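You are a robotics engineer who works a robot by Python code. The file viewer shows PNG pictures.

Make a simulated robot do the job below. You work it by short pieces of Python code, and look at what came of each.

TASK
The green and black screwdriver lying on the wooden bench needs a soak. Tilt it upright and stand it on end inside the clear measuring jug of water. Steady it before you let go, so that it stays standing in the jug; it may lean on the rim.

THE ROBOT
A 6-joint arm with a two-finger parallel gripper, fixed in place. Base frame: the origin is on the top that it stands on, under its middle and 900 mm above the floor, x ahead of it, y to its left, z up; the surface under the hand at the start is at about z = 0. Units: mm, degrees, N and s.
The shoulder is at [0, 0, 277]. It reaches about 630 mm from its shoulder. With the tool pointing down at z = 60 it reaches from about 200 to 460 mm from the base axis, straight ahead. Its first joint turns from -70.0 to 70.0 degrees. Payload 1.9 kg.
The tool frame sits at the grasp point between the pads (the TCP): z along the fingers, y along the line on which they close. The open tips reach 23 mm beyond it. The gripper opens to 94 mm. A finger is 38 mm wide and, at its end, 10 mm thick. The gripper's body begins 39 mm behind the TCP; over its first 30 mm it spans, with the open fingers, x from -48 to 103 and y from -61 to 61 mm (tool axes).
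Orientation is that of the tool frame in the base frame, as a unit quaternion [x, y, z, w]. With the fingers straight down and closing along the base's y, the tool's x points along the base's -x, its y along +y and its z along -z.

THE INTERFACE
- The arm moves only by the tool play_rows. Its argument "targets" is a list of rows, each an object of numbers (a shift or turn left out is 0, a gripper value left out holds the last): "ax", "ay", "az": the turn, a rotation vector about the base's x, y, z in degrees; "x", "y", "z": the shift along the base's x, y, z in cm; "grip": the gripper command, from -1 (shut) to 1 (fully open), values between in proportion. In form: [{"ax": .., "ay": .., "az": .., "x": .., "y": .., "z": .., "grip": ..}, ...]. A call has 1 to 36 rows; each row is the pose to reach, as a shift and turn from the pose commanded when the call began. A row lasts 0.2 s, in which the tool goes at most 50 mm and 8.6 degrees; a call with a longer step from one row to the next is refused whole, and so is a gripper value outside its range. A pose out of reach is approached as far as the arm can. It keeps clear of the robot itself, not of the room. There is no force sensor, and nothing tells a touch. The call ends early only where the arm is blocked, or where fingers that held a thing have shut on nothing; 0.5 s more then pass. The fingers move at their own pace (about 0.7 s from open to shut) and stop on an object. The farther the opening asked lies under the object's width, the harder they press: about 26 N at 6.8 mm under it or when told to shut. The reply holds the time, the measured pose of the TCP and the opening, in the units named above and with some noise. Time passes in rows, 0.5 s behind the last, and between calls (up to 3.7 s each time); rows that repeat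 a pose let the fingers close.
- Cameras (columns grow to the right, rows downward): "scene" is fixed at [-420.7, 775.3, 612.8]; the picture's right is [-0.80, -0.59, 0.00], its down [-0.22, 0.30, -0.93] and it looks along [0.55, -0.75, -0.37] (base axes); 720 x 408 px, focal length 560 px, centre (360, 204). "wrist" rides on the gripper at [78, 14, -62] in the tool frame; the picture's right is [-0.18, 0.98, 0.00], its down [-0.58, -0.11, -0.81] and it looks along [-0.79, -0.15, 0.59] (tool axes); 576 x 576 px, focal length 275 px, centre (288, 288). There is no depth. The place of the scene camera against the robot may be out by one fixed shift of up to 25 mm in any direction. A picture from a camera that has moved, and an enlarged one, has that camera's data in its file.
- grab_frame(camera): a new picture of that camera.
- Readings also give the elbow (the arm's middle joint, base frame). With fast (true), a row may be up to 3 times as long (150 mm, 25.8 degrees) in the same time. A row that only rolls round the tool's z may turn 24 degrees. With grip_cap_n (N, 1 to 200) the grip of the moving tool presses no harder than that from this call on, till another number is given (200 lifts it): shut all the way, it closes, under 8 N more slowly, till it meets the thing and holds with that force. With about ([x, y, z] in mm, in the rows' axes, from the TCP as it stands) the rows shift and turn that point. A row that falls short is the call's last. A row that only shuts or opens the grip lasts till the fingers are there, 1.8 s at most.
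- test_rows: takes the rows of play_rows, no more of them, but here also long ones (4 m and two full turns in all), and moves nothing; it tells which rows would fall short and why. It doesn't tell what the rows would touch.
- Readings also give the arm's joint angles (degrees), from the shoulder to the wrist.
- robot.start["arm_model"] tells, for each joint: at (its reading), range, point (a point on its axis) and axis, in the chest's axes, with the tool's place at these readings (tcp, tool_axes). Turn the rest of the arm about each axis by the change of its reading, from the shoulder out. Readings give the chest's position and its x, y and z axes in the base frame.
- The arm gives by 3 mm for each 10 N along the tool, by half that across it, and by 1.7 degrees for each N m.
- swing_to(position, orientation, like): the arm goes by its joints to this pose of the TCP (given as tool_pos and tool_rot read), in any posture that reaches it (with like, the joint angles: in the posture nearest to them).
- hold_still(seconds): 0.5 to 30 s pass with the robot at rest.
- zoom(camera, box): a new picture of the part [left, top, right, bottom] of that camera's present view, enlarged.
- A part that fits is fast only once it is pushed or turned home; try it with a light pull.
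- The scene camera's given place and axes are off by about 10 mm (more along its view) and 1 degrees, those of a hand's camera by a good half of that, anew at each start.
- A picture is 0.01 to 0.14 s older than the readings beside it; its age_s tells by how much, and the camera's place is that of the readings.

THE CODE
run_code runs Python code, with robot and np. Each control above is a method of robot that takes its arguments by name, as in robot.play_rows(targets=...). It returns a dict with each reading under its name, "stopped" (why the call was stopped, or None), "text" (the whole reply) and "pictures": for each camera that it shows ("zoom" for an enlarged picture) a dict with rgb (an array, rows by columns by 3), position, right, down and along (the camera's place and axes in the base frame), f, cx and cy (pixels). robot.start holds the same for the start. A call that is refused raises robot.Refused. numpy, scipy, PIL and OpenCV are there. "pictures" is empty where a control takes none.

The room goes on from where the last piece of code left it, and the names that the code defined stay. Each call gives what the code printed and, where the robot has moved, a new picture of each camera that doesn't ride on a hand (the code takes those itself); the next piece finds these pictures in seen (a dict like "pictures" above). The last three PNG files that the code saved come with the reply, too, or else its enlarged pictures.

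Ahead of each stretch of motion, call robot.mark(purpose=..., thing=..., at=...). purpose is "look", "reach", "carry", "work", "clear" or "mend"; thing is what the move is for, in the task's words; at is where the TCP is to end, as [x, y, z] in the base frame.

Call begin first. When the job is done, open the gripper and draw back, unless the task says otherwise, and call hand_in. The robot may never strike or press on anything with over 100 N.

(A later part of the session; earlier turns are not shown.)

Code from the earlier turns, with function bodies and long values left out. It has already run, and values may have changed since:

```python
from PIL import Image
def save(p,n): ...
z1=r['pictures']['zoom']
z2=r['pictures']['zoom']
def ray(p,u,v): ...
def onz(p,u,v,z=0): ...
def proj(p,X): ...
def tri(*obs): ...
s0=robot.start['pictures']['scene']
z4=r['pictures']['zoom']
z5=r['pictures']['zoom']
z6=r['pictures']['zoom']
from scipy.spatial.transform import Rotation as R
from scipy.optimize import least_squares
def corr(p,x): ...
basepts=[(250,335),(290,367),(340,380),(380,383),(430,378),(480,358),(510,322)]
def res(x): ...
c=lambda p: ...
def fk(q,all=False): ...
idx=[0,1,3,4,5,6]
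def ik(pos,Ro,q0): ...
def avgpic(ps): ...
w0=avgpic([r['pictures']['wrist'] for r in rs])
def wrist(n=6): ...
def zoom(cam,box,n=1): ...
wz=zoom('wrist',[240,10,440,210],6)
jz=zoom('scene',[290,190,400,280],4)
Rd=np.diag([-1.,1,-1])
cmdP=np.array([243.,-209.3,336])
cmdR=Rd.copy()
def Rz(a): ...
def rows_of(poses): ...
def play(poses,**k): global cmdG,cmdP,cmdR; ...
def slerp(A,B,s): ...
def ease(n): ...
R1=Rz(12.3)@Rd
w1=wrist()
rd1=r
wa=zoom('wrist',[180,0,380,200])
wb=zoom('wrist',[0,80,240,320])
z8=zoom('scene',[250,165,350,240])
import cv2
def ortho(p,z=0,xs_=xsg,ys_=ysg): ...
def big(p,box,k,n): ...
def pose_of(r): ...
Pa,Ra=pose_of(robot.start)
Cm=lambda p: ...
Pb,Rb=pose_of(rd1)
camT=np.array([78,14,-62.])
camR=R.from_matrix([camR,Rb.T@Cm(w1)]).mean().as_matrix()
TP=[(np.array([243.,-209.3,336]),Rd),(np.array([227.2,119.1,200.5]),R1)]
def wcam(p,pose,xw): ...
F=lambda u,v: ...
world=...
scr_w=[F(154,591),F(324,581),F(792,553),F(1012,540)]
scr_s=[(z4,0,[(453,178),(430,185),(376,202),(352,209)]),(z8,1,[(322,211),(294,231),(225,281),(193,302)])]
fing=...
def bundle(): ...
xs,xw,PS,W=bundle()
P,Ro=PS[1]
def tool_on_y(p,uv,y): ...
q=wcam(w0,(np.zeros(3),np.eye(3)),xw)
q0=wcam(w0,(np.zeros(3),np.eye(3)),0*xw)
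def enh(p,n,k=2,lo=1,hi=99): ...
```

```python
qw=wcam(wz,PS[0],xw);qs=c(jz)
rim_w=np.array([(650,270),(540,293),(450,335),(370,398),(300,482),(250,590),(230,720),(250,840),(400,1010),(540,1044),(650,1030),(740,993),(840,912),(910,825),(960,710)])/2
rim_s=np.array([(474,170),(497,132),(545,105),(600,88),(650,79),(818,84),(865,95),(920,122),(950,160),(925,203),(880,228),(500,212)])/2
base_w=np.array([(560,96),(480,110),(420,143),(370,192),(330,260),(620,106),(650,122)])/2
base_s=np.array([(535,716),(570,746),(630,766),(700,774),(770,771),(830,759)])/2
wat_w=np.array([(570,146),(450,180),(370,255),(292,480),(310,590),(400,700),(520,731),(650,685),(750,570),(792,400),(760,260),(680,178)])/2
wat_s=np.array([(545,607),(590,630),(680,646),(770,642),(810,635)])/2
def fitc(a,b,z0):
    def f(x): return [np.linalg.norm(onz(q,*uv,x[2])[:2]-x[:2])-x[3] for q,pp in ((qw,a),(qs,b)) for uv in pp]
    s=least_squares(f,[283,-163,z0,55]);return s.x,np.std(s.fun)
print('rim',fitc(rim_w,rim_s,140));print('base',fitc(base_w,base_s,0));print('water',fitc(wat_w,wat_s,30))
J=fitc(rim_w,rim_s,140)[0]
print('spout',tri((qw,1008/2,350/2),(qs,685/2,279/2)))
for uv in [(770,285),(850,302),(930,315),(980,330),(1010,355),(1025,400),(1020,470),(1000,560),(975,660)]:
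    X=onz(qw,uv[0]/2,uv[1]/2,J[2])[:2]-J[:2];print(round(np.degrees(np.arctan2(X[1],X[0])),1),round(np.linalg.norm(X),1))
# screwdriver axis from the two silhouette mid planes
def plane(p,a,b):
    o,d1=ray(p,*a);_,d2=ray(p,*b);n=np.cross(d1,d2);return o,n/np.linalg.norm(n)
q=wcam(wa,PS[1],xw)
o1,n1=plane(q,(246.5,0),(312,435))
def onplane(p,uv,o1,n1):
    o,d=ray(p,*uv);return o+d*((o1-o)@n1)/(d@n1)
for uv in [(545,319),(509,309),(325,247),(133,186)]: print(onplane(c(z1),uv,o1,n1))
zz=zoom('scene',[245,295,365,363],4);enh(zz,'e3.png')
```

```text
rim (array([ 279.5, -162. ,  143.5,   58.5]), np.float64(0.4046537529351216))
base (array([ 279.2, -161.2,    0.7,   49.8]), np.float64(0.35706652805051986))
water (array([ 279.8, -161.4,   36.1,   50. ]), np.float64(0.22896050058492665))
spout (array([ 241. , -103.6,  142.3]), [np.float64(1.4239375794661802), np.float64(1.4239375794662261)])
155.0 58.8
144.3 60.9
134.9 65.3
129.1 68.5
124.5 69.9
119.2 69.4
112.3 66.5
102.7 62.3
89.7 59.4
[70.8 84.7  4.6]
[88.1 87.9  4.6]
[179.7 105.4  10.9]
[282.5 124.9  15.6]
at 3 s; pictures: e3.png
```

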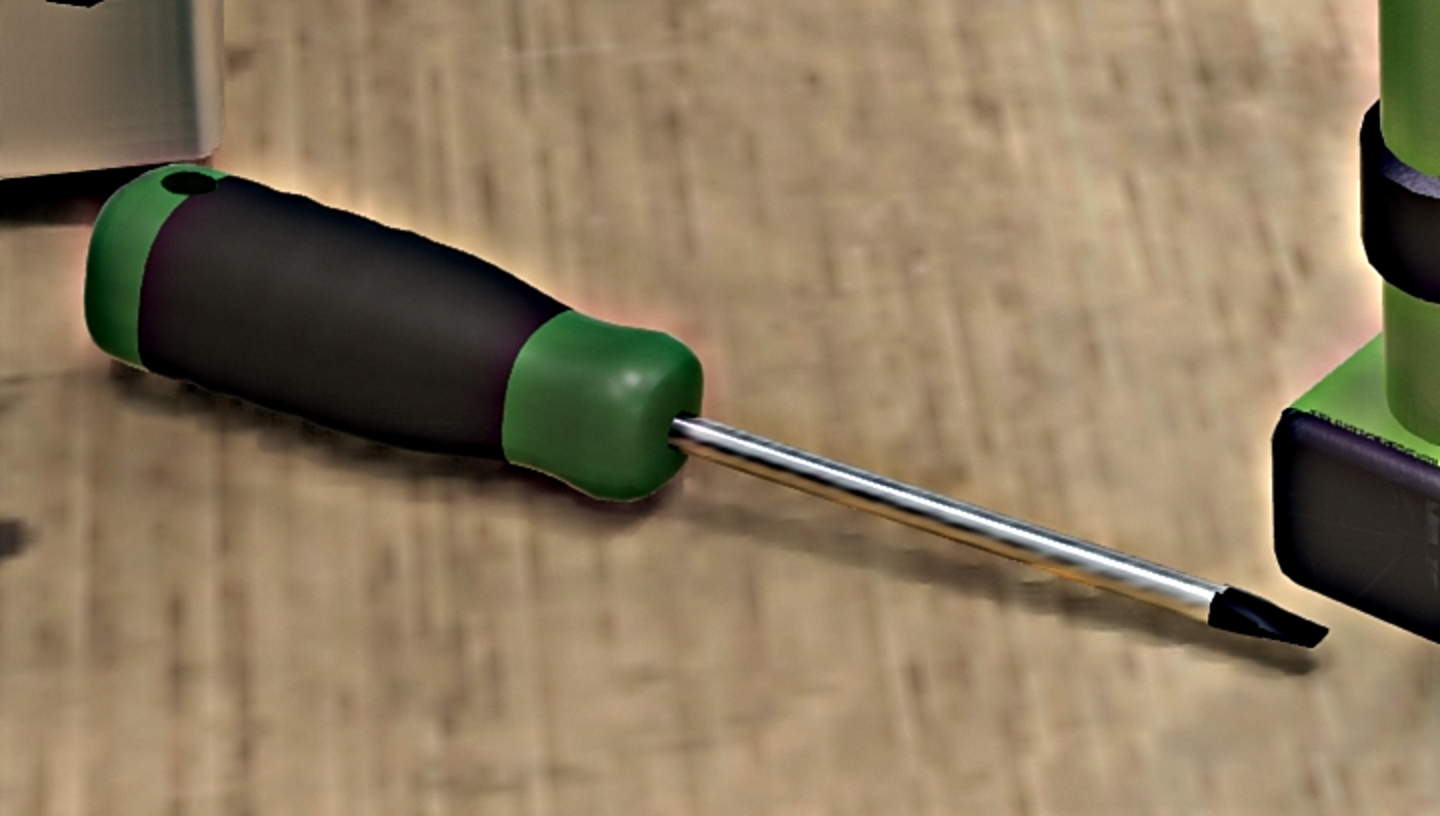

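```python
tip0=np.array([70.8,84.7,4.]);butt0=np.array([282.5,124.9,16.]);u0=(butt0-tip0)/np.linalg.norm(butt0-tip0)
hd=np.degrees(np.arctan2(u0[1],u0[0]))
JC=np.array([279.5,-161.6,0]);JH=143.5
def Ry(a): return R.from_euler('y',a,degrees=True).as_matrix()
def grasp(s,lean,zt=3.0):   # lean>0: wrist toward the robot
    Ro=Rz(hd)@Ry(-lean)@Rd;A=tip0+s*u0
    zT=zt+23*np.cos(np.radians(lean))+19*abs(np.sin(np.radians(lean)))
    P=A+Ro[:,2]*(zT-A[2])/Ro[2,2];return P,Ro
def boxpts(x,y,z,st=3):
    g=[np.linspace(a,b,max(2,int((b-a)/st)+1)) for a,b in (x,y,z)];return np.stack(np.meshgrid(*g),-1).reshape(-1,3)
def parts(op):
    h=op/2
    cam=(camT+xw[:3])+boxpts((-15,15),(-15,15),(-26,2))@camR.T
    return dict(fing=np.vstack([boxpts((-19,19),(h,h+13),(-39,23),2),boxpts((-19,19),(-h-13,-h),(-39,23),2)]),body=boxpts((-27,27),(-56,56),(-92,-39),4),cam=cam)
an=np.radians(np.arange(0,360,1.5));zs=np.arange(0,JH+.1,JH/70)
AA,ZZ=np.meshgrid(an,zs);dA=(np.degrees(AA)-122.5+180)%360-180
RR=48.5+10*ZZ/JH+11.5*np.exp(-(dA/17)**2)*np.clip((ZZ-110)/33.5,0,1)
from scipy.spatial import cKDTree
jugpts=np.stack([JC[0]+RR*np.cos(AA),JC[1]+RR*np.sin(AA),ZZ],-1).reshape(-1,3);jt=cKDTree(jugpts)
def place(tipT,uT,tip,theta,az,phi):
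    u=np.array([np.sin(np.radians(theta))*np.cos(np.radians(az)),np.sin(np.radians(theta))*np.sin(np.radians(az)),np.cos(np.radians(theta))])
    d=-np.array([np.cos(np.radians(phi)),np.sin(np.radians(phi)),0])
    def fr(a,b): b=b-a*(a@b);b/=np.linalg.norm(b);return np.array([a,b,np.cross(a,b)]).T
    Ro=fr(u,d)@fr(uT,np.array([0,0,1.])).T;return tip-Ro@tipT,Ro
def iks(P,Ro):
    out=[]
    for q4 in (-120,-40,40,120):
        for q5 in (-110,110):
            for q6 in (-100,100):
                q,e=ik(P,Ro,[0,60,0,120,q4,q5,q6])
                if e<.5 and not any(np.abs(q-o).max()<2 for o in out): out.append(q)
    return out
for s,lean in ((178,0),(182,5)):
    P,Ro=grasp(s,lean);tipT=Ro.T@(tip0-P);uT=Ro.T@u0;print('grasp',s,lean,P,tipT,iks(P,Ro))
    for th,az,phi in ((20.5,122.5,122.5),(20.5,122.5,110),(20.5,122.5,100),(17,85,100),(17,160,160),(17,180,180),(17,160,130)):
        Pp,Rp=place(tipT,uT,JC+[0,0,4],th,az,phi)
        cl={k:round(jt.query(Pp+v@Rp.T)[0].min()-1.3,1) for k,v in parts(33).items()}
        print(' ',th,az,phi,Pp,'wrist',Pp-167*Rp[:,2],[float(v) for v in cl.values()],iks(Pp,Rp))
```

```text
grasp 178 0 [245.4 117.9  26. ] [177.7  -0.   22. ] [array([-25.6,  58. ,   0. , 117.3,  -1.4,   5.4,  13.6])]
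  20.5 122.5 122.5 [239.8 -99.3 167.1] wrist [154.1  35.2 117.4] [5.7, 34.4, 49.1] [array([ -12.9,   80.6,    0. ,  135.6, -161.3,  155. ,  152. ]), array([ -12.9,   80.6,    0. ,  135.7,  150.9, -155. ,  104.2])]
  20.5 122.5 110 [242.3 -98.  167.2] wrist [191.3  53.5 119.1] [5.0, 34.4, 48.3] [array([ -15.6,   76.2,    0. ,  127. , -136.6,  135.5,  158.4]), array([ -15.7,   76.2,    0. ,  127. ,  144.8, -135.5,   79.8])]
  20.5 122.5 100 [244.4 -97.5 167.5] wrist [222.8  62.  122.8] [4.5, 34.4, 47.1] [array([ -15.6,   73.8,    0. ,  119.5, -125.7,  129.8,  155.1]), array([ -15.6,   73.8,    0. ,  119.5,  148.1, -129.8,   68.9])]
  17 85 100 [281.8 -98.2 171.5] wrist [250.6  61.4 133.4] [8.2, 27.1, 45.5] [array([ -13.8,   71.2,    0. ,  113.9, -132.5,  129.1,  134.1]), array([ -13.8,   71.2,    0. ,  113.9,  140.3, -129.1,   47. ])]
  17 160 160 [ 219.6 -139.8  171.3] wrist [ 67.2 -84.3 131.5] [7.9, 35.6, 45.6] []
  17 180 180 [ 215.7 -161.6  171.3] wrist [  53.5 -161.6  131.5] [8.6, 35.9, 45.6] []
  17 160 130 [ 223.3 -134.5  171.8] wrist [121.9  -5.9 139. ] [7.8, 19.0, 42.7] []
grasp 182 5 [248.2 118.4  27.6] [181.9  -0.    7.7] [array([ -26.3,   57.4,    0. ,  120.8, -156.5,    3.8,  170.2]), array([-26.3,  57.4,   0. , 120.8,  25.1,  -3.8,  -7.7])]
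  20.5 122.5 122.5 [238.5 -97.3 169.3] wrist [155.5  33.  105.9] [8.7, 33.7, 41.2] []
  20.5 122.5 110 [241.3 -95.9 169.5] wrist [193.   51.5 107.6] [8.0, 33.7, 40.4] [array([ -15. ,   78.8,    0. ,  124.5, -141.3,  144.5,  152.6]), array([ -15. ,   78.8,    0. ,  124.5,  153.5, -144.5,   87.4])]
  20.5 122.5 100 [243.7 -95.3 169.8] wrist [224.8  60.  111.3] [7.6, 33.6, 39.2] [array([ -15. ,   76.4,    0. ,  117. , -130. ,  138.3,  150. ]), array([ -15. ,   76.4,    0. ,  117.1,  155.4, -138.3,   75.4])]
  17 85 100 [281.6 -96.  173.8] wrist [250.   59.5 121.8] [10.3, 26.1, 37.7] [array([ -13.4,   73.8,    0. ,  112.3, -138.6,  137.9,  129.2]), array([ -13.4,   73.8,    0. ,  112.3,  146.3, -137.9,   54.1])]
  17 160 160 [ 217.5 -139.   173.7] wrist [ 68.9 -85.  119.8] [10.5, 34.7, 37.8] []
  17 180 180 [ 213.5 -161.6  173.7] wrist [  55.4 -161.6  119.8] [11.4, 34.9, 37.8] []
  17 160 130 [ 221.6 -133.1  174.3] wrist [124.2  -5.8 127.4] [10.1, 18.0, 34.9] []
at 3 s; pictures: none, as the robot has not moved
```

```python
PG,RG=grasp(180,2);print(PG)
e=np.array([np.cos(np.radians(hd)),np.sin(np.radians(hd)),0])
def sp(s,z): return np.r_[(tip0+s*e)[:2],z]
P2=sp(163,72);c2=sp(150,100)
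poses=[((1-s)**2*cmdP+2*s*(1-s)*c2+s*s*P2,slerp(cmdR,RG,s),0.35-0.15*s) for s in ease(8)]
print(robot.test_rows(targets=rows_of(poses+[(PG,RG,.2)]))['text'])
robot.mark(purpose='reach',thing='green and black screwdriver',at=PG.tolist())
rd2=play(poses)
w2=wrist(3);Image.fromarray(w2['rgb']).resize((1152,1152),Image.BICUBIC).save('w2.png')
z10=zoom('scene',[190,170,370,350]);save(z10,'z10.png')
print(P2,fk(rd2['joint angles'])[0])
q=wcam(w2,(cmdP,cmdR),xw)
for k in W: print(k,2*proj(q,W[k]))
```

```text
[246.9 118.1  26.6]
every row is in reach
t: 5.5
tool_pos: [229.6, 114.7, 72.0]
tool_rot: [-0.094, 0.995, 0.001, 0.018]
opening: 58.1
joint angles: [-26.9, 46.4, 0.0, 126.8, -8.4, 5.6, 21.7]
elbow: [182.7, 92.7, 439.1]
joints allow a turn about the tool's z of: [150.0, -200.0]
chest position: [-0.9, 1.1, 276.2]
chest axes: [[1.0, 0.0, 0.0], [0.0, 1.0, 0.0], [0.0, 0.0, 1.0]]
[230.9 115.1  72. ] [230.2 114.9  72.1]
K1 [138.8 557.2]
K2 [216.5 652.7]
K3 [ 91.6 612.5]
K4 [-602.5  482.4]
K5 [743.  434.9]
K6 [-106.   637.5]
hole [577.9 524.4]
neck [512. 175.]
at 5 s; pictures: scene, w2.png, z10.png
```

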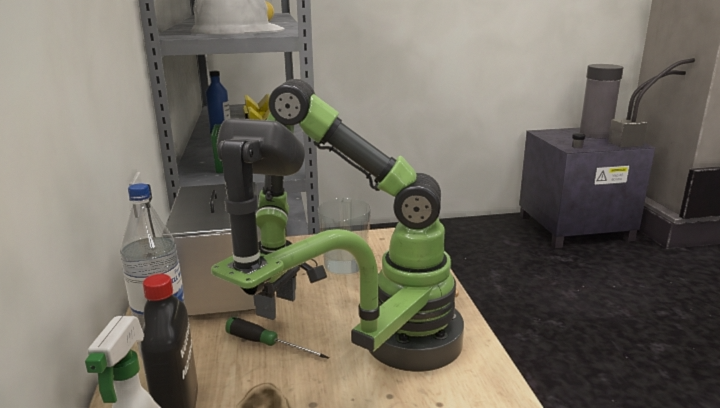

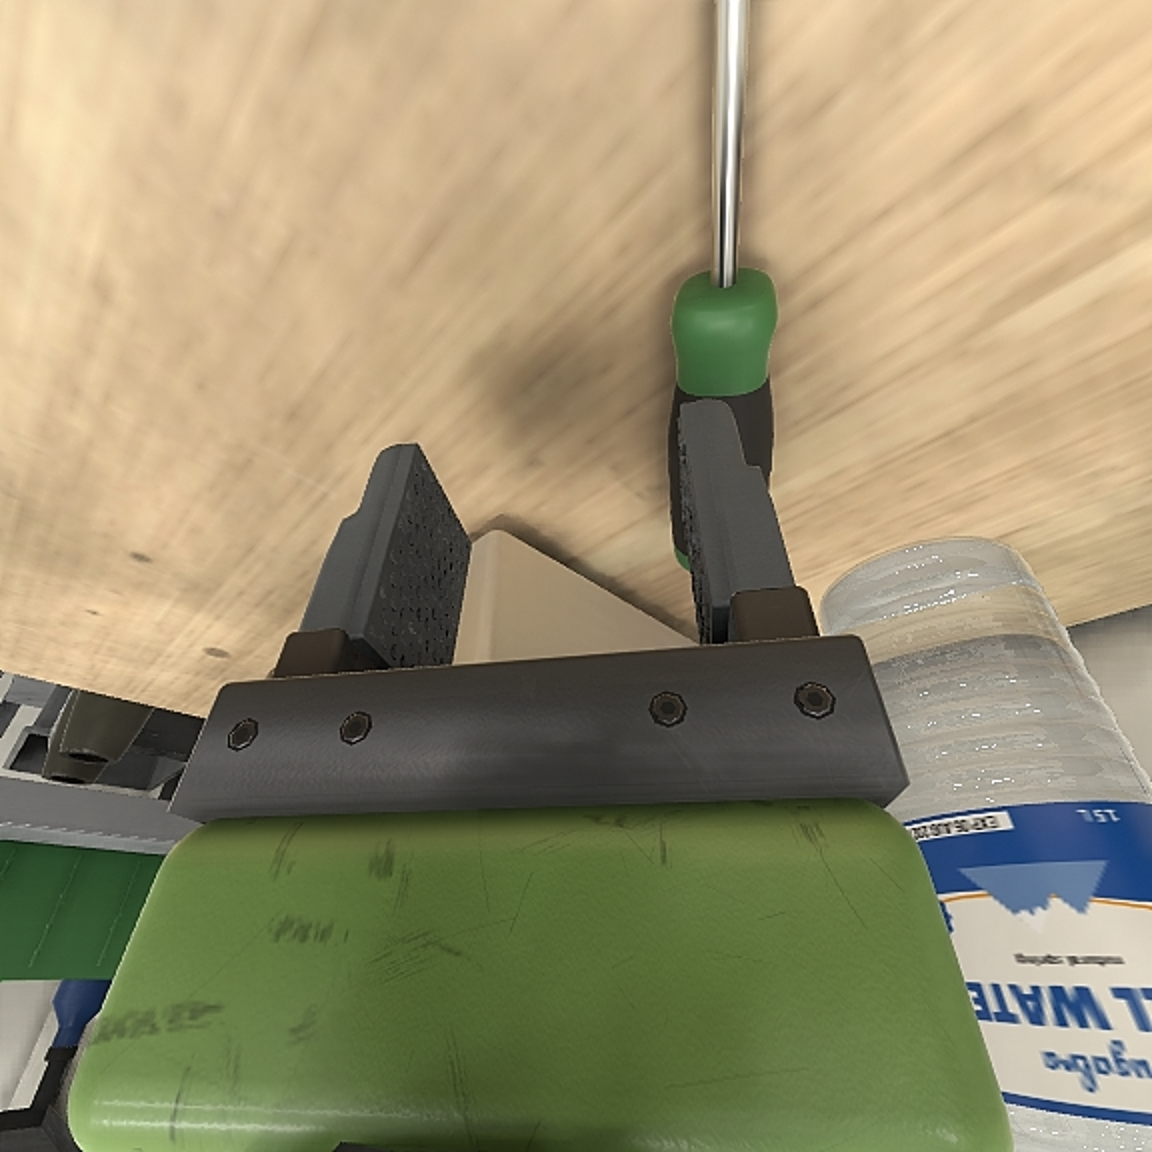

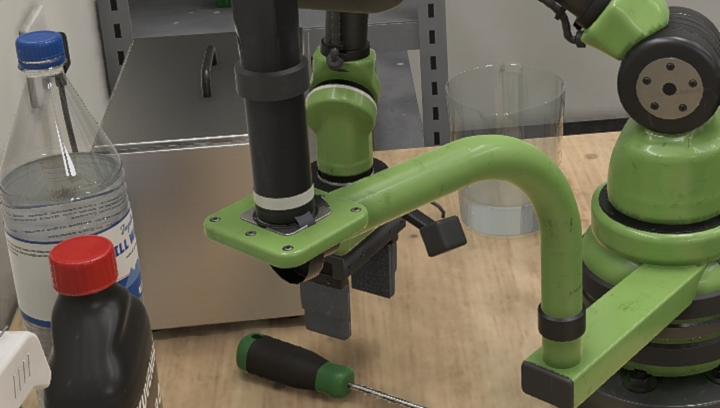

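```python
z11=zoom('scene',[215,298,340,369],3);Image.fromarray(z11['rgb']).resize((1440,816),Image.BICUBIC).save('z11.png')
wc=zoom('wrist',[220,0,520,300],2);Image.fromarray(wc['rgb']).resize((1152,1152),Image.BICUBIC).save('wc.png')
s2=robot.grab_frame(camera='scene')['pictures']['scene']
d=np.abs(s2['rgb'].astype(int)-s0['rgb']).clip(0,85)*3
Image.fromarray(d.astype(np.uint8)).resize((1440,816)).save('d.png')
```

```text
at 5 s; pictures: z11.png, wc.png, d.png
```

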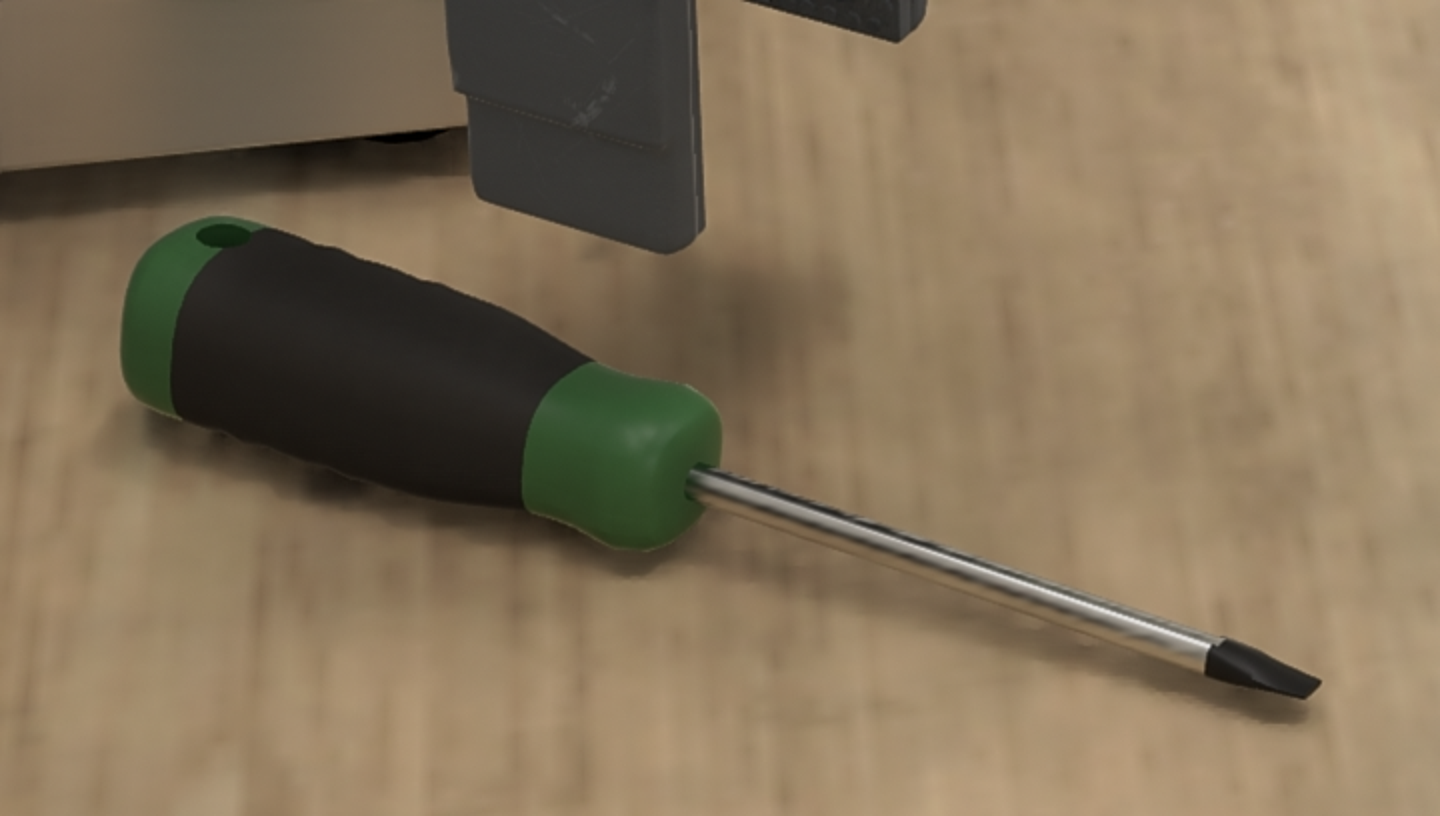

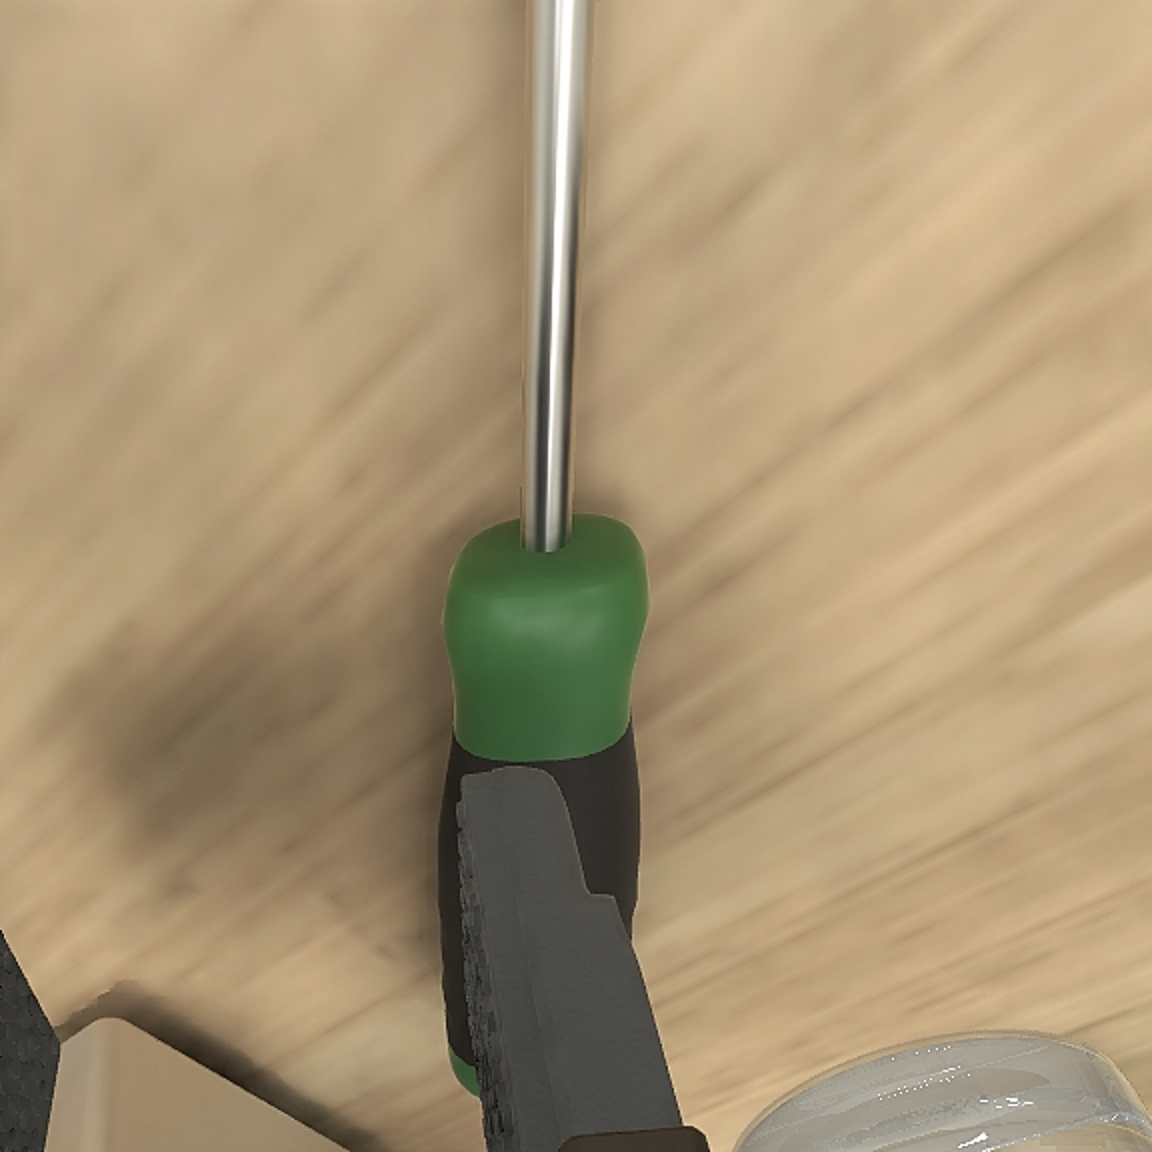

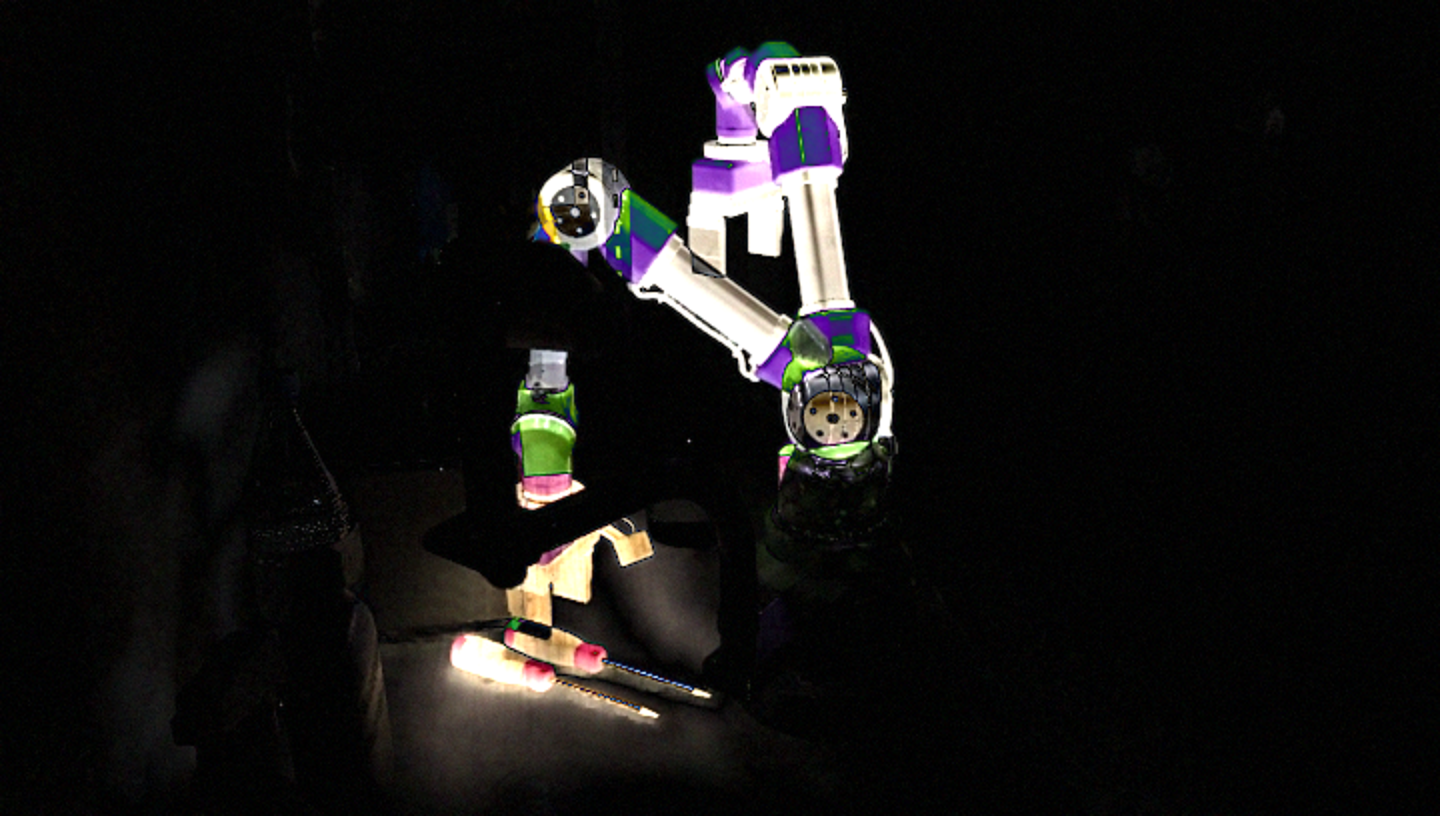

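```python
TP.append((np.array([230.3,114.9,72.]),RG))
world['K1'][1].append((w2,2,(140/2,556/2)));world['K2'][1].append((w2,2,(216/2,652/2)));world['K3'][1].append((w2,2,(92/2,612/2)))
world['neck2']=(False,[(wc,2,(547/2,541/2)),(z11,None,(696/2,483/2))])
xs,xw,PS,W=bundle()
q=wcam(wc,PS[2],xw)
o1,n1=plane(q,(558/2,0),(547/2,540/2))
for uv in [(1315,691),(1212,657),(696,483),(140,312)]: print(onplane(c(z11),np.array(uv)/2,o1,n1))
o1,n1=plane(q,(558/2,0),(539/2,850/2))
for uv in [(1315,691),(1212,657),(696,483),(140,312)]: print(onplane(c(z11),np.array(uv)/2,o1,n1))
print('tip',onz(c(z11),1315/2,691/2,4.3),'hole',onz(c(z11),222/2,235/2,W['hole'][2]))
print('corner',tri((q,108/2,1017/2),(wcam(wa,PS[1],xw),217,508)))
print('side',onz(q,350/2,1150/2,8),onz(c(z11),0,172/2,8),onz(c(z11),460/2,127/2,8))
```

```text
rms 0.640301858217535 max 3.6746917883987797 
scene [ -3.7 -20.8   6.3   0.7  -0.2  -0.9] wrist [ 14.7   8.2 -13.1   0.7   0.4  -0.2] [ 25.5  39.2  21.4 -47. ] -1.2073676600260324 87.99461455020135
K1 [332.1 -75.9  -1.2] [1.4 1.2 1. ]
K2 [427.  -92.   -1.2] [1.8 1.5 1. ]
K3 [ 381.6 -132.6   -1.2] [1.6 1.5 1. ]
K4 [ 287.8 -328.8   -1.2] [1.8 1.7 1. ]
K5 [259.3 175.5  -1.2] [1.1 1.  1. ]
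K6 [ 411.2 -265.6   -1.2] [2. 2. 1.]
hole [268.8 120.   30.8] [1.3 0.9 1.7]
neck [180.1 105.6  11.4] [1.  0.8 1.6]
neck2 [201.1 154.   10.2] [1.  0.8 1.5]
[ 92.9 132.3   3.3]
[110.2 135.8   4.2]
[200.3 153.9   9.9]
[304.3 175.3  13.6]
[ 92.8 132.4   3.4]
[110.1 135.9   4.3]
[200.4 153.8   9.8]
[304.7 175.   13.3]
tip [ 92.  133.3   4.3] hole [289.2 169.1  30.8]
corner (array([296.6,  88.3,   9.9]), [np.float64(0.18283870372015), np.float64(0.18283870372015104)])
side [348.5 140.9   8. ] [362.8 154.9   8. ] [307.7  99.7   8. ]
at 5 s; pictures: none, as the robot has not moved
```

```python
tip0=np.array([92.6,132.5,3.6]);butt0=np.array([303.5,174.8,15.5]);u0=(butt0-tip0)/np.linalg.norm(butt0-tip0)
hd=np.degrees(np.arctan2(u0[1],u0[0]));e=np.array([np.cos(np.radians(hd)),np.sin(np.radians(hd)),0])
PG,RG=grasp(182.5,0,2.5);print(PG,hd)
def bez(pts,s):
    pts=[np.array(p,float) for p in pts]
    while len(pts)>1: pts=[(1-s)*a+s*b for a,b in zip(pts[:-1],pts[1:])]
    return pts[0]
poses=[(bez([cmdP,sp(150,76),sp(175,72),sp(182.5,55),PG],s),slerp(cmdR,RG,min(1,1.5*s)),0.2) for s in ease(10)]
n_=np.array([-e[1],e[0],0])
print(np.array([[(p[0]-tip0)@e,(p[0]-tip0)@n_,p[0][2]] for p in poses]))
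print(robot.test_rows(targets=rows_of(poses))['text'])
robot.mark(purpose='reach',thing='green and black screwdriver',at=PG.tolist())
rd3=play(poses)
w3=wrist(2);save(w3,'w3.png')
z12=zoom('scene',[200,260,360,370]);save(z12,'z12.png')
```

```text
[271.3 168.3  25.5] 11.341275895134906
[[134.2 -39.5  72.4]
 [140.  -28.5  73.1]
 [148.7 -16.7  73. ]
 [158.8  -7.8  70.9]
 [168.4  -2.8  65.8]
 [175.7  -0.7  57.7]
 [180.   -0.1  47.5]
 [181.8  -0.   37. ]
 [182.2  -0.   28.7]
 [182.2   0.   25.5]]
every row is in reach
t: 8.0
tool_pos: [270.7, 169.4, 25.6]
tool_rot: [-0.1, 0.995, 0.002, 0.001]
opening: 58.1
joint angles: [-32.1, 61.2, 0.0, 102.5, -4.4, 18.5, 15.6]
elbow: [200.1, 127.1, 379.6]
joints allow a turn about the tool's z of: [150.0, -190.0]
chest position: [-0.9, 1.1, 276.2]
chest axes: [[1.0, 0.0, 0.0], [0.0, 1.0, 0.0], [0.0, 0.0, 1.0]]
at 8 s; pictures: scene, w3.png, z12.png
```

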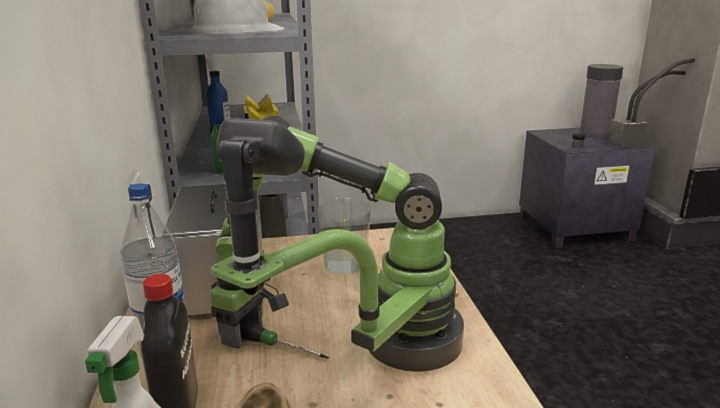

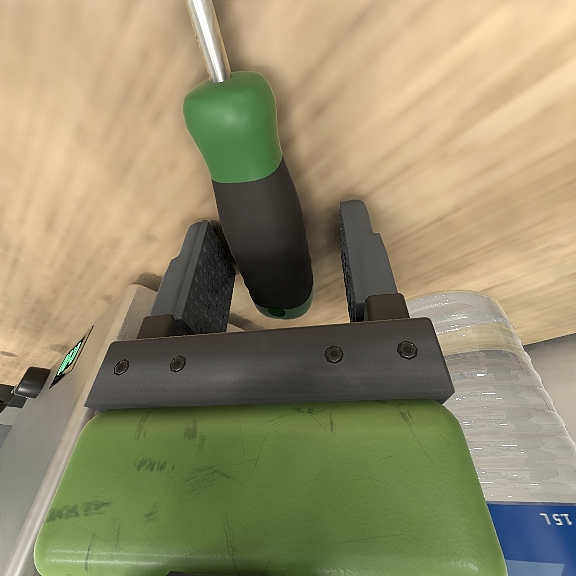

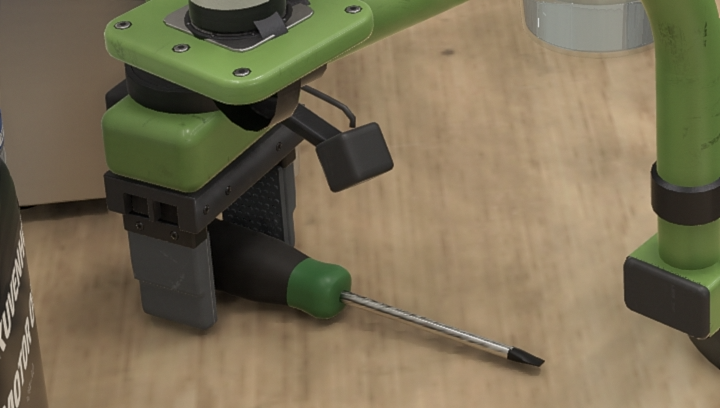

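```python
tipT=RG.T@(tip0-PG);uT=RG.T@u0;print(tipT,uT*100)
PHI=112
Ppre,Rpre=place(tipT,uT,JC+[0,0,170],11,122.5,PHI);print(Ppre,iks(Ppre,Rpre))
for z,th in ((100,11),(5,11),(4,21)): print(z,iks(*place(tipT,uT,JC+[0,0,z],th,122.5,PHI)))
BC=np.array([283,91.6]);b1=np.array([.707,.707]);b2=np.array([.707,-.707])
def dbox(X):
    a=(X[:,:2]-BC)@b1;b=(X[:,:2]-BC)@b2
    lip=np.sqrt(np.minimum(a,0)**2+np.minimum(b,0)**2+np.maximum(b-260,0)**2+np.maximum(np.abs(X[:,2]-183)-7,0)**2)
    bod=np.sqrt(np.minimum(a-6,0)**2+np.minimum(b-10,0)**2+np.maximum(b-260,0)**2+np.maximum(X[:,2]-185,0)**2)
    return np.minimum(lip,bod).min()
def check(poses,q,op=33):
    pr=parts(op);G=np.vstack(list(pr.values()));Pp,Rp=cmdP,cmdR
    for P,Ro,g in poses:
        q,err=ik(P,Ro,q);X=P+G@Ro.T;S=P+(tipT+np.arange(0,217,6)[:,None]*uT)@Ro.T
        _,_,JP=fk(q,True);A=np.vstack([np.linspace(JP[3],JP[5],20),np.linspace(JP[5],P-90*Ro[:,2],10)])
        print(P.round(),'tip',S[0].round(),'q',q[idx].round(),'e%.1f box %.0f %.0f %.0f jug %.0f %.0f base %.0f %.0f step %.0f %.1f'%(err,dbox(X),dbox(S),dbox(A)-35,jt.query(X)[0].min(),jt.query(S)[0].min(),np.hypot(X[:,0],X[:,1]).min(),np.hypot(S[:,0],S[:,1]).min(),np.linalg.norm(P-Pp),np.degrees(R.from_matrix(Ro@Rp.T).magnitude())))
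        Pp,Rp=P,Ro
    return q
PL=sp(150,120)
lift=[(bez([PG,sp(180,60),sp(152,70),PL],s),RG,-1) for s in ease(7)]
ql=check(lift,rd3['joint angles'])
def sm(x): x=np.clip(x,0,1);return x*x*(3-2*x)
def trap(n,a=.2):
    t=(np.arange(n)+.5)/n;v=np.minimum(1,np.minimum(t,1-t)/a);return np.cumsum(v)/v.sum()
carry=[(bez([PL,[230,160,290],[290,80,380],Ppre+[0,40,25],Ppre],s),slerp(RG,Rpre,np.clip((s-.08)/.92,0,1)),-1) for s in trap(24)]
check(carry,ql)
```

```text
[182.2  -0.   21.9] [-99.8   0.   -5.5]
[ 256.5 -121.3  347.6] [array([  -9.4,   20.3,    0. ,  141.7, -141.9,  114.5,  126.5]), array([  -9.5,   20.3,    0. ,  141.7,  113.9, -114.5,   22.3])]
100 [array([  -9.4,   40. ,    0. ,  143. , -143.8,  121.7,  143.1]), array([  -9.5,   40. ,    0. ,  143.1,  120. , -121.7,   46.9])]
5 [array([  -9.4,   66.2,    0. ,  134.2, -143.8,  126.7,  157.5]), array([  -9.5,   66.2,    0. ,  134.2,  126. , -126.7,   67.3])]
4 [array([ -16.1,   76.4,    0. ,  129. , -138.7,  137.6,  158.6]), array([ -16.1,   76.3,    0. ,  129. ,  145.7, -137.6,   83. ])]
[271. 168.  31.] tip [ 92. 132.   9.] q [-32.  60. 103.  -5.  20.  16.] e0.0 box 11 54 28 jug 209 275 base 214 161 step 6 0.0
[267. 168.  44.] tip [ 89. 132.  22.] q [-32.  57. 105.  -5.  21.  15.] e0.0 box 13 56 30 jug 207 274 base 211 159 step 13 0.0
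[260. 166.  59.] tip [ 81. 130.  37.] q [-33.  54. 108.  -5.  21.  16.] e0.0 box 17 60 34 jug 206 273 base 205 154 step 17 0.0
[251. 164.  76.] tip [ 72. 128.  54.] q [-33.  49. 112.  -5.  22.  16.] e0.0 box 15 66 39 jug 205 272 base 198 147 step 19 0.0
[243. 163.  94.] tip [ 65. 127.  73.] q [-34.  45. 115.  -6.  24.  16.] e0.0 box 17 70 43 jug 204 266 base 192 142 step 20 0.0
[240. 162. 112.] tip [ 62. 126.  90.] q [-34.  41. 116.  -7.  27.  16.] e0.0 box 19 72 46 jug 204 263 base 189 140 step 18 0.0
[240. 162. 120.] tip [ 61. 126.  98.] q [-34.  39. 116.  -7.  29.  15.] e0.0 box 19 72 48 jug 204 262 base 189 140 step 8 0.0
[239. 162. 124.] tip [ 61. 126. 102.] q [-34.  39. 116.  -8.  30.  15.] e0.0 box 19 72 49 jug 204 261 base 189 140 step 103 0.0
[239. 162. 135.] tip [ 60. 126. 113.] q [-34.  37. 116.  -8.  32.  15.] e0.0 box 19 72 53 jug 205 260 base 188 140 step 11 0.0
[239. 160. 152.] tip [ 60. 125. 130.] q [-34.  33. 115.  -9.  36.  13.] e0.0 box 18 70 60 jug 208 258 base 187 138 step 18 0.0
[239. 158. 175.] tip [ 60. 123. 152.] q [-34.  29. 115. -12.  42.  13.] e0.0 box 30 60 74 jug 212 256 base 186 137 step 23 0.9
[241. 152. 203.] tip [ 63. 126. 165.] q [-36.  23. 115. -21.  46.  23.] e0.0 box 36 52 97 jug 222 254 base 187 141 step 28 6.4
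[243. 144. 230.] tip [ 68. 126. 178.] q [-37.  18. 115. -30.  51.  31.] e0.0 box 36 56 118 jug 221 252 base 188 144 step 28 6.8
[246. 134. 255.] tip [ 76. 123. 187.] q [-39.  14. 115. -38.  56.  38.] e0.0 box 55 71 137 jug 220 249 base 187 145 step 27 6.8
[250. 121. 277.] tip [ 86. 117. 194.] q [-39.  11. 114. -46.  61.  44.] e0.0 box 74 85 152 jug 218 244 base 186 145 step 25 6.8
[253. 106. 296.] tip [ 98. 107. 198.] q [-40.   8. 115. -54.  65.  49.] e0.0 box 85 96 164 jug 217 237 base 184 145 step 24 6.8
[256.  90. 312.] tip [111.  94. 201.] q [-40.   5. 116. -61.  69.  53.] e0.0 box 91 105 174 jug 215 227 base 181 146 step 24 6.8
[259.  72. 326.] tip [125.  79. 201.] q [-39.   3. 117. -68.  72.  58.] e0.0 box 100 111 181 jug 213 214 base 178 148 step 23 6.8
[261.  52. 337.] tip [139.  61. 201.] q [-38.   1. 120. -75.  74.  63.] e0.0 box 113 116 185 jug 210 196 base 175 152 step 23 6.8
[263.  32. 346.] tip [154.  41. 199.] q [-37.  -0. 122. -82.  76.  69.] e0.0 box 125 120 188 jug 208 175 base 170 159 step 22 6.8
[264.  11. 353.] tip [169.  18. 196.] q [-35.  -1. 126. -89.  78.  75.] e0.0 box 137 125 189 jug 206 150 base 165 170 step 22 6.8
[264. -10. 358.] tip [185.  -5. 192.] q [-32.  -1. 129. -97.  79.  82.] e0.0 box 132 132 189 jug 203 123 base 161 185 step 22 6.8
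[263. -31. 361.] tip [200. -30. 188.] q [ -29.   -1.  133. -104.   82.   89.] e0.0 box 121 140 187 jug 200 95 base 159 202 step 21 6.8
[262. -52. 361.] tip [215. -55. 184.] q [ -25.    0.  136. -112.   85.   97.] e0.0 box 112 148 186 jug 181 68 base 159 222 step 20 6.8
[261. -71. 361.] tip [229. -81. 180.] q [ -21.    3.  139. -120.   89.  105.] e0.0 box 110 157 183 jug 158 44 base 161 243 step 19 6.8
[259. -88. 358.] tip [ 243. -105.  176.] q [ -17.    6.  141. -127.   94.  113.] e0.0 box 109 165 177 jug 134 33 base 165 265 step 18 6.8
[ 258. -103.  355.] tip [ 256. -127.  173.] q [ -14.   11.  142. -133.  101.  119.] e0.0 box 108 172 165 jug 113 39 base 171 286 step 15 6.4
[ 257. -112.  352.] tip [ 267. -143.  172.] q [ -12.   15.  143. -138.  107.  123.] e0.0 box 108 176 153 jug 98 49 base 175 287 step 10 5.0
[ 257. -118.  350.] tip [ 274. -154.  171.] q [ -10.   18.  142. -140.  111.  125.] e0.0 box 107 179 144 jug 89 57 base 176 287 step 6 3.5
[ 256. -120.  348.] tip [ 278. -160.  170.] q [ -10.   20.  142. -141.  114.  126.] e0.0 box 106 180 139 jug 84 63 base 177 287 step 3 2.1
[ 256. -121.  348.] tip [ 279. -162.  170.] q [  -9.   20.  142. -142.  115.  127.] e0.0 box 105 180 137 jug 82 64 base 177 287 step 1 0.7
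at 8 s; pictures: none, as the robot has not moved
```

```python
print(robot.test_rows(targets=rows_of(lift+carry+[(*place(tipT,uT,JC+[0,0,z],th,122.5,PHI),-1) for z,th in ((110,11),(60,11),(5,11),(4,22))]))['text'])
robot.mark(purpose='reach',thing='green and black screwdriver',at=PG.tolist())
r=play([(PG,RG,-1)])
if 25<r['opening']<38:
    robot.mark(purpose='carry',thing='green and black screwdriver',at=PL.tolist())
    rd4=play(lift)
w4=wrist(2);Image.fromarray(w4['rgb']).resize((1152,1152),Image.BICUBIC).save('w4.png')
z13=zoom('scene',[230,240,390,330]);Image.fromarray(z13['rgb']).resize((1440,816),Image.BICUBIC).save('z13.png')
print(2*proj(c(z13),cmdP+cmdR@tipT),2*proj(c(z13),cmdP+cmdR@(tipT+110*uT)))
```

```text
every row is in reach
t: 8.5
tool_pos: [269.8, 168.0, 26.1]
tool_rot: [-0.1, 0.995, 0.002, 0.001]
opening: 32.9
joint angles: [-32.1, 61.1, 0.0, 102.6, -4.4, 18.6, 15.6]
elbow: [200.1, 127.1, 379.6]
joints allow a turn about the tool's z of: [150.0, -190.0]
chest position: [-0.9, 1.1, 276.2]
chest axes: [[1.0, 0.0, 0.0], [0.0, 1.0, 0.0], [0.0, 0.0, 1.0]]
t: 10.4
tool_pos: [238.3, 163.3, 118.8]
tool_rot: [-0.101, 0.995, 0.0, 0.001]
opening: 32.9
joint angles: [-34.5, 39.4, 0.0, 116.2, -7.3, 28.2, 15.9]
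elbow: [151.2, 104.5, 461.1]
joints allow a turn about the tool's z of: [150.0, -190.0]
chest position: [-0.9, 1.1, 276.2]
chest axes: [[1.0, 0.0, 0.0], [0.0, 1.0, 0.0], [0.0, 0.0, 1.0]]
[1034.   687.5] [518.5 534.1]
at 10 s; pictures: scene, w4.png, z13.png
```

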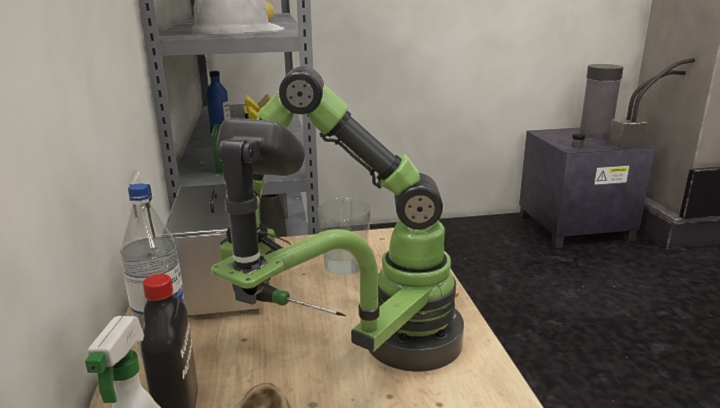

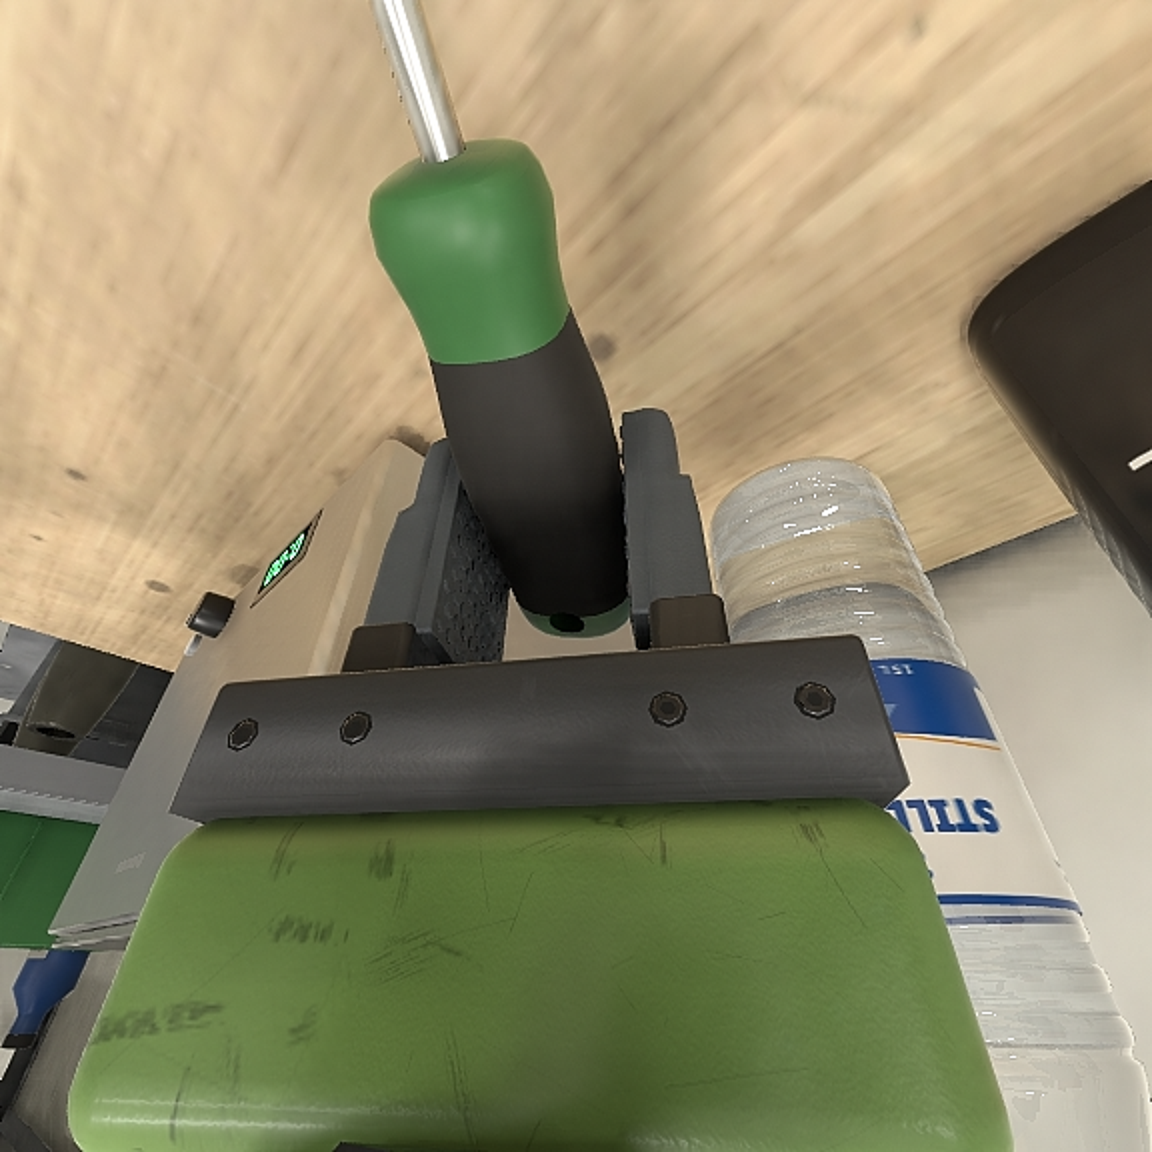

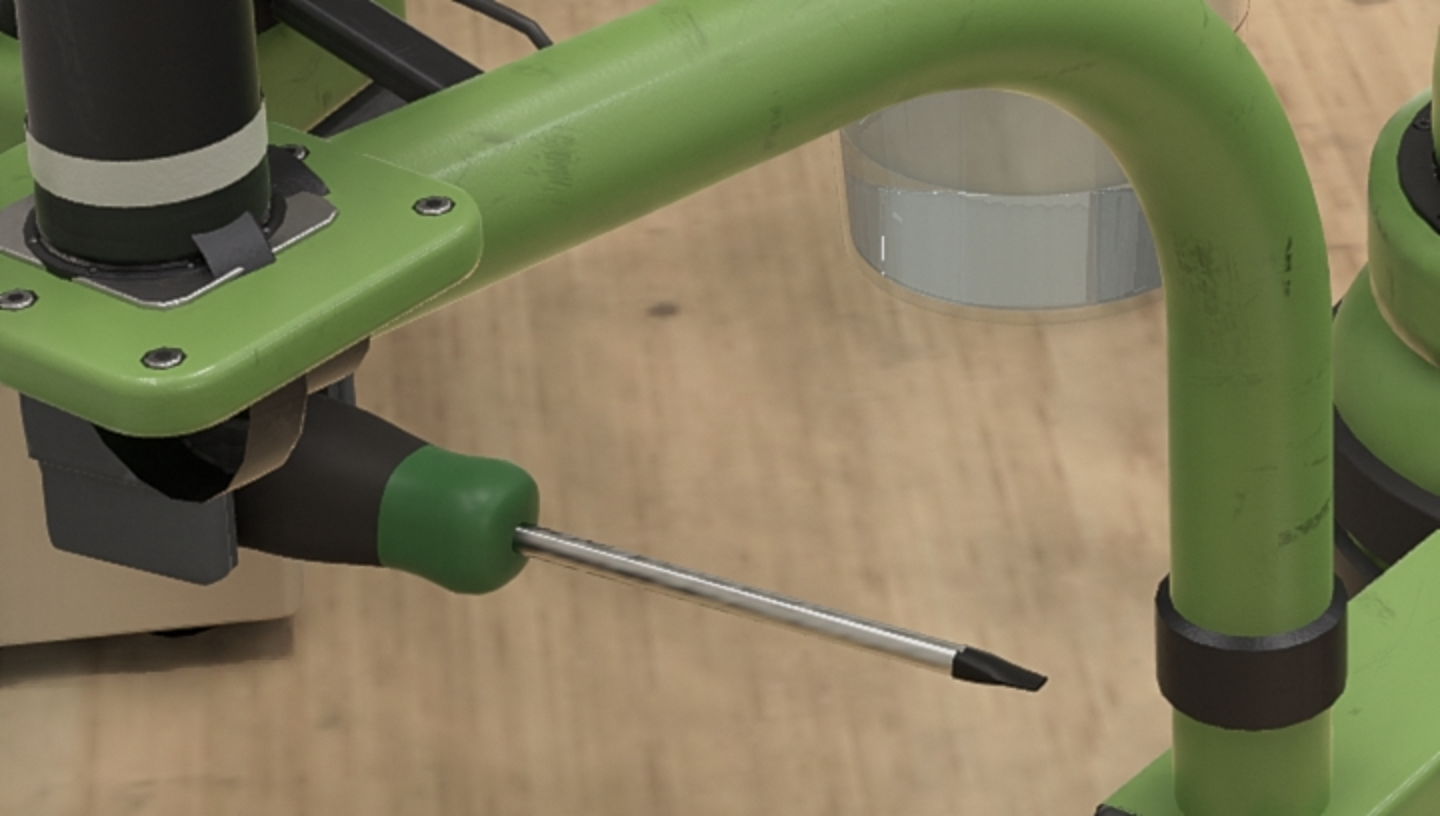

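```python
print(robot.test_rows(targets=rows_of(carry))['text'])
robot.mark(purpose='carry',thing='green and black screwdriver',at=Ppre.tolist())
rd5=play(carry)
w5=wrist(2);Image.fromarray(w5['rgb']).resize((1152,1152),Image.BICUBIC).save('w5.png')
z14=zoom('scene',[270,130,430,220]);Image.fromarray(z14['rgb']).resize((1440,816),Image.BICUBIC).save('z14.png')
print(2*proj(c(z14),cmdP+cmdR@tipT),2*proj(c(z14),cmdP+cmdR@(tipT+110*uT)))
j2=zoom('scene',[290,190,400,280],4);enh(j2,'j2.png')
print(cmdP,fk(rd5['joint angles'])[0])
```

```text
every row is in reach
t: 15.7
tool_pos: [257.0, -121.8, 347.0]
tool_rot: [0.377, 0.54, -0.41, 0.631]
opening: 32.8
joint angles: [-9.3, 20.4, 0.0, 141.6, -142.2, 114.5, 126.5]
elbow: [110.5, 18.1, 507.8]
joints allow a turn about the tool's z of: [40.0, -290.0]
chest position: [-0.9, 1.1, 276.2]
chest axes: [[1.0, 0.0, 0.0], [0.0, 1.0, 0.0], [0.0, 0.0, 1.0]]
[661.3 604.9] [644.5 206.9]
[ 256.5 -121.3  347.6] [ 257.4 -121.6  347.4]
at 16 s; pictures: scene, w5.png, z14.png, j2.png
```

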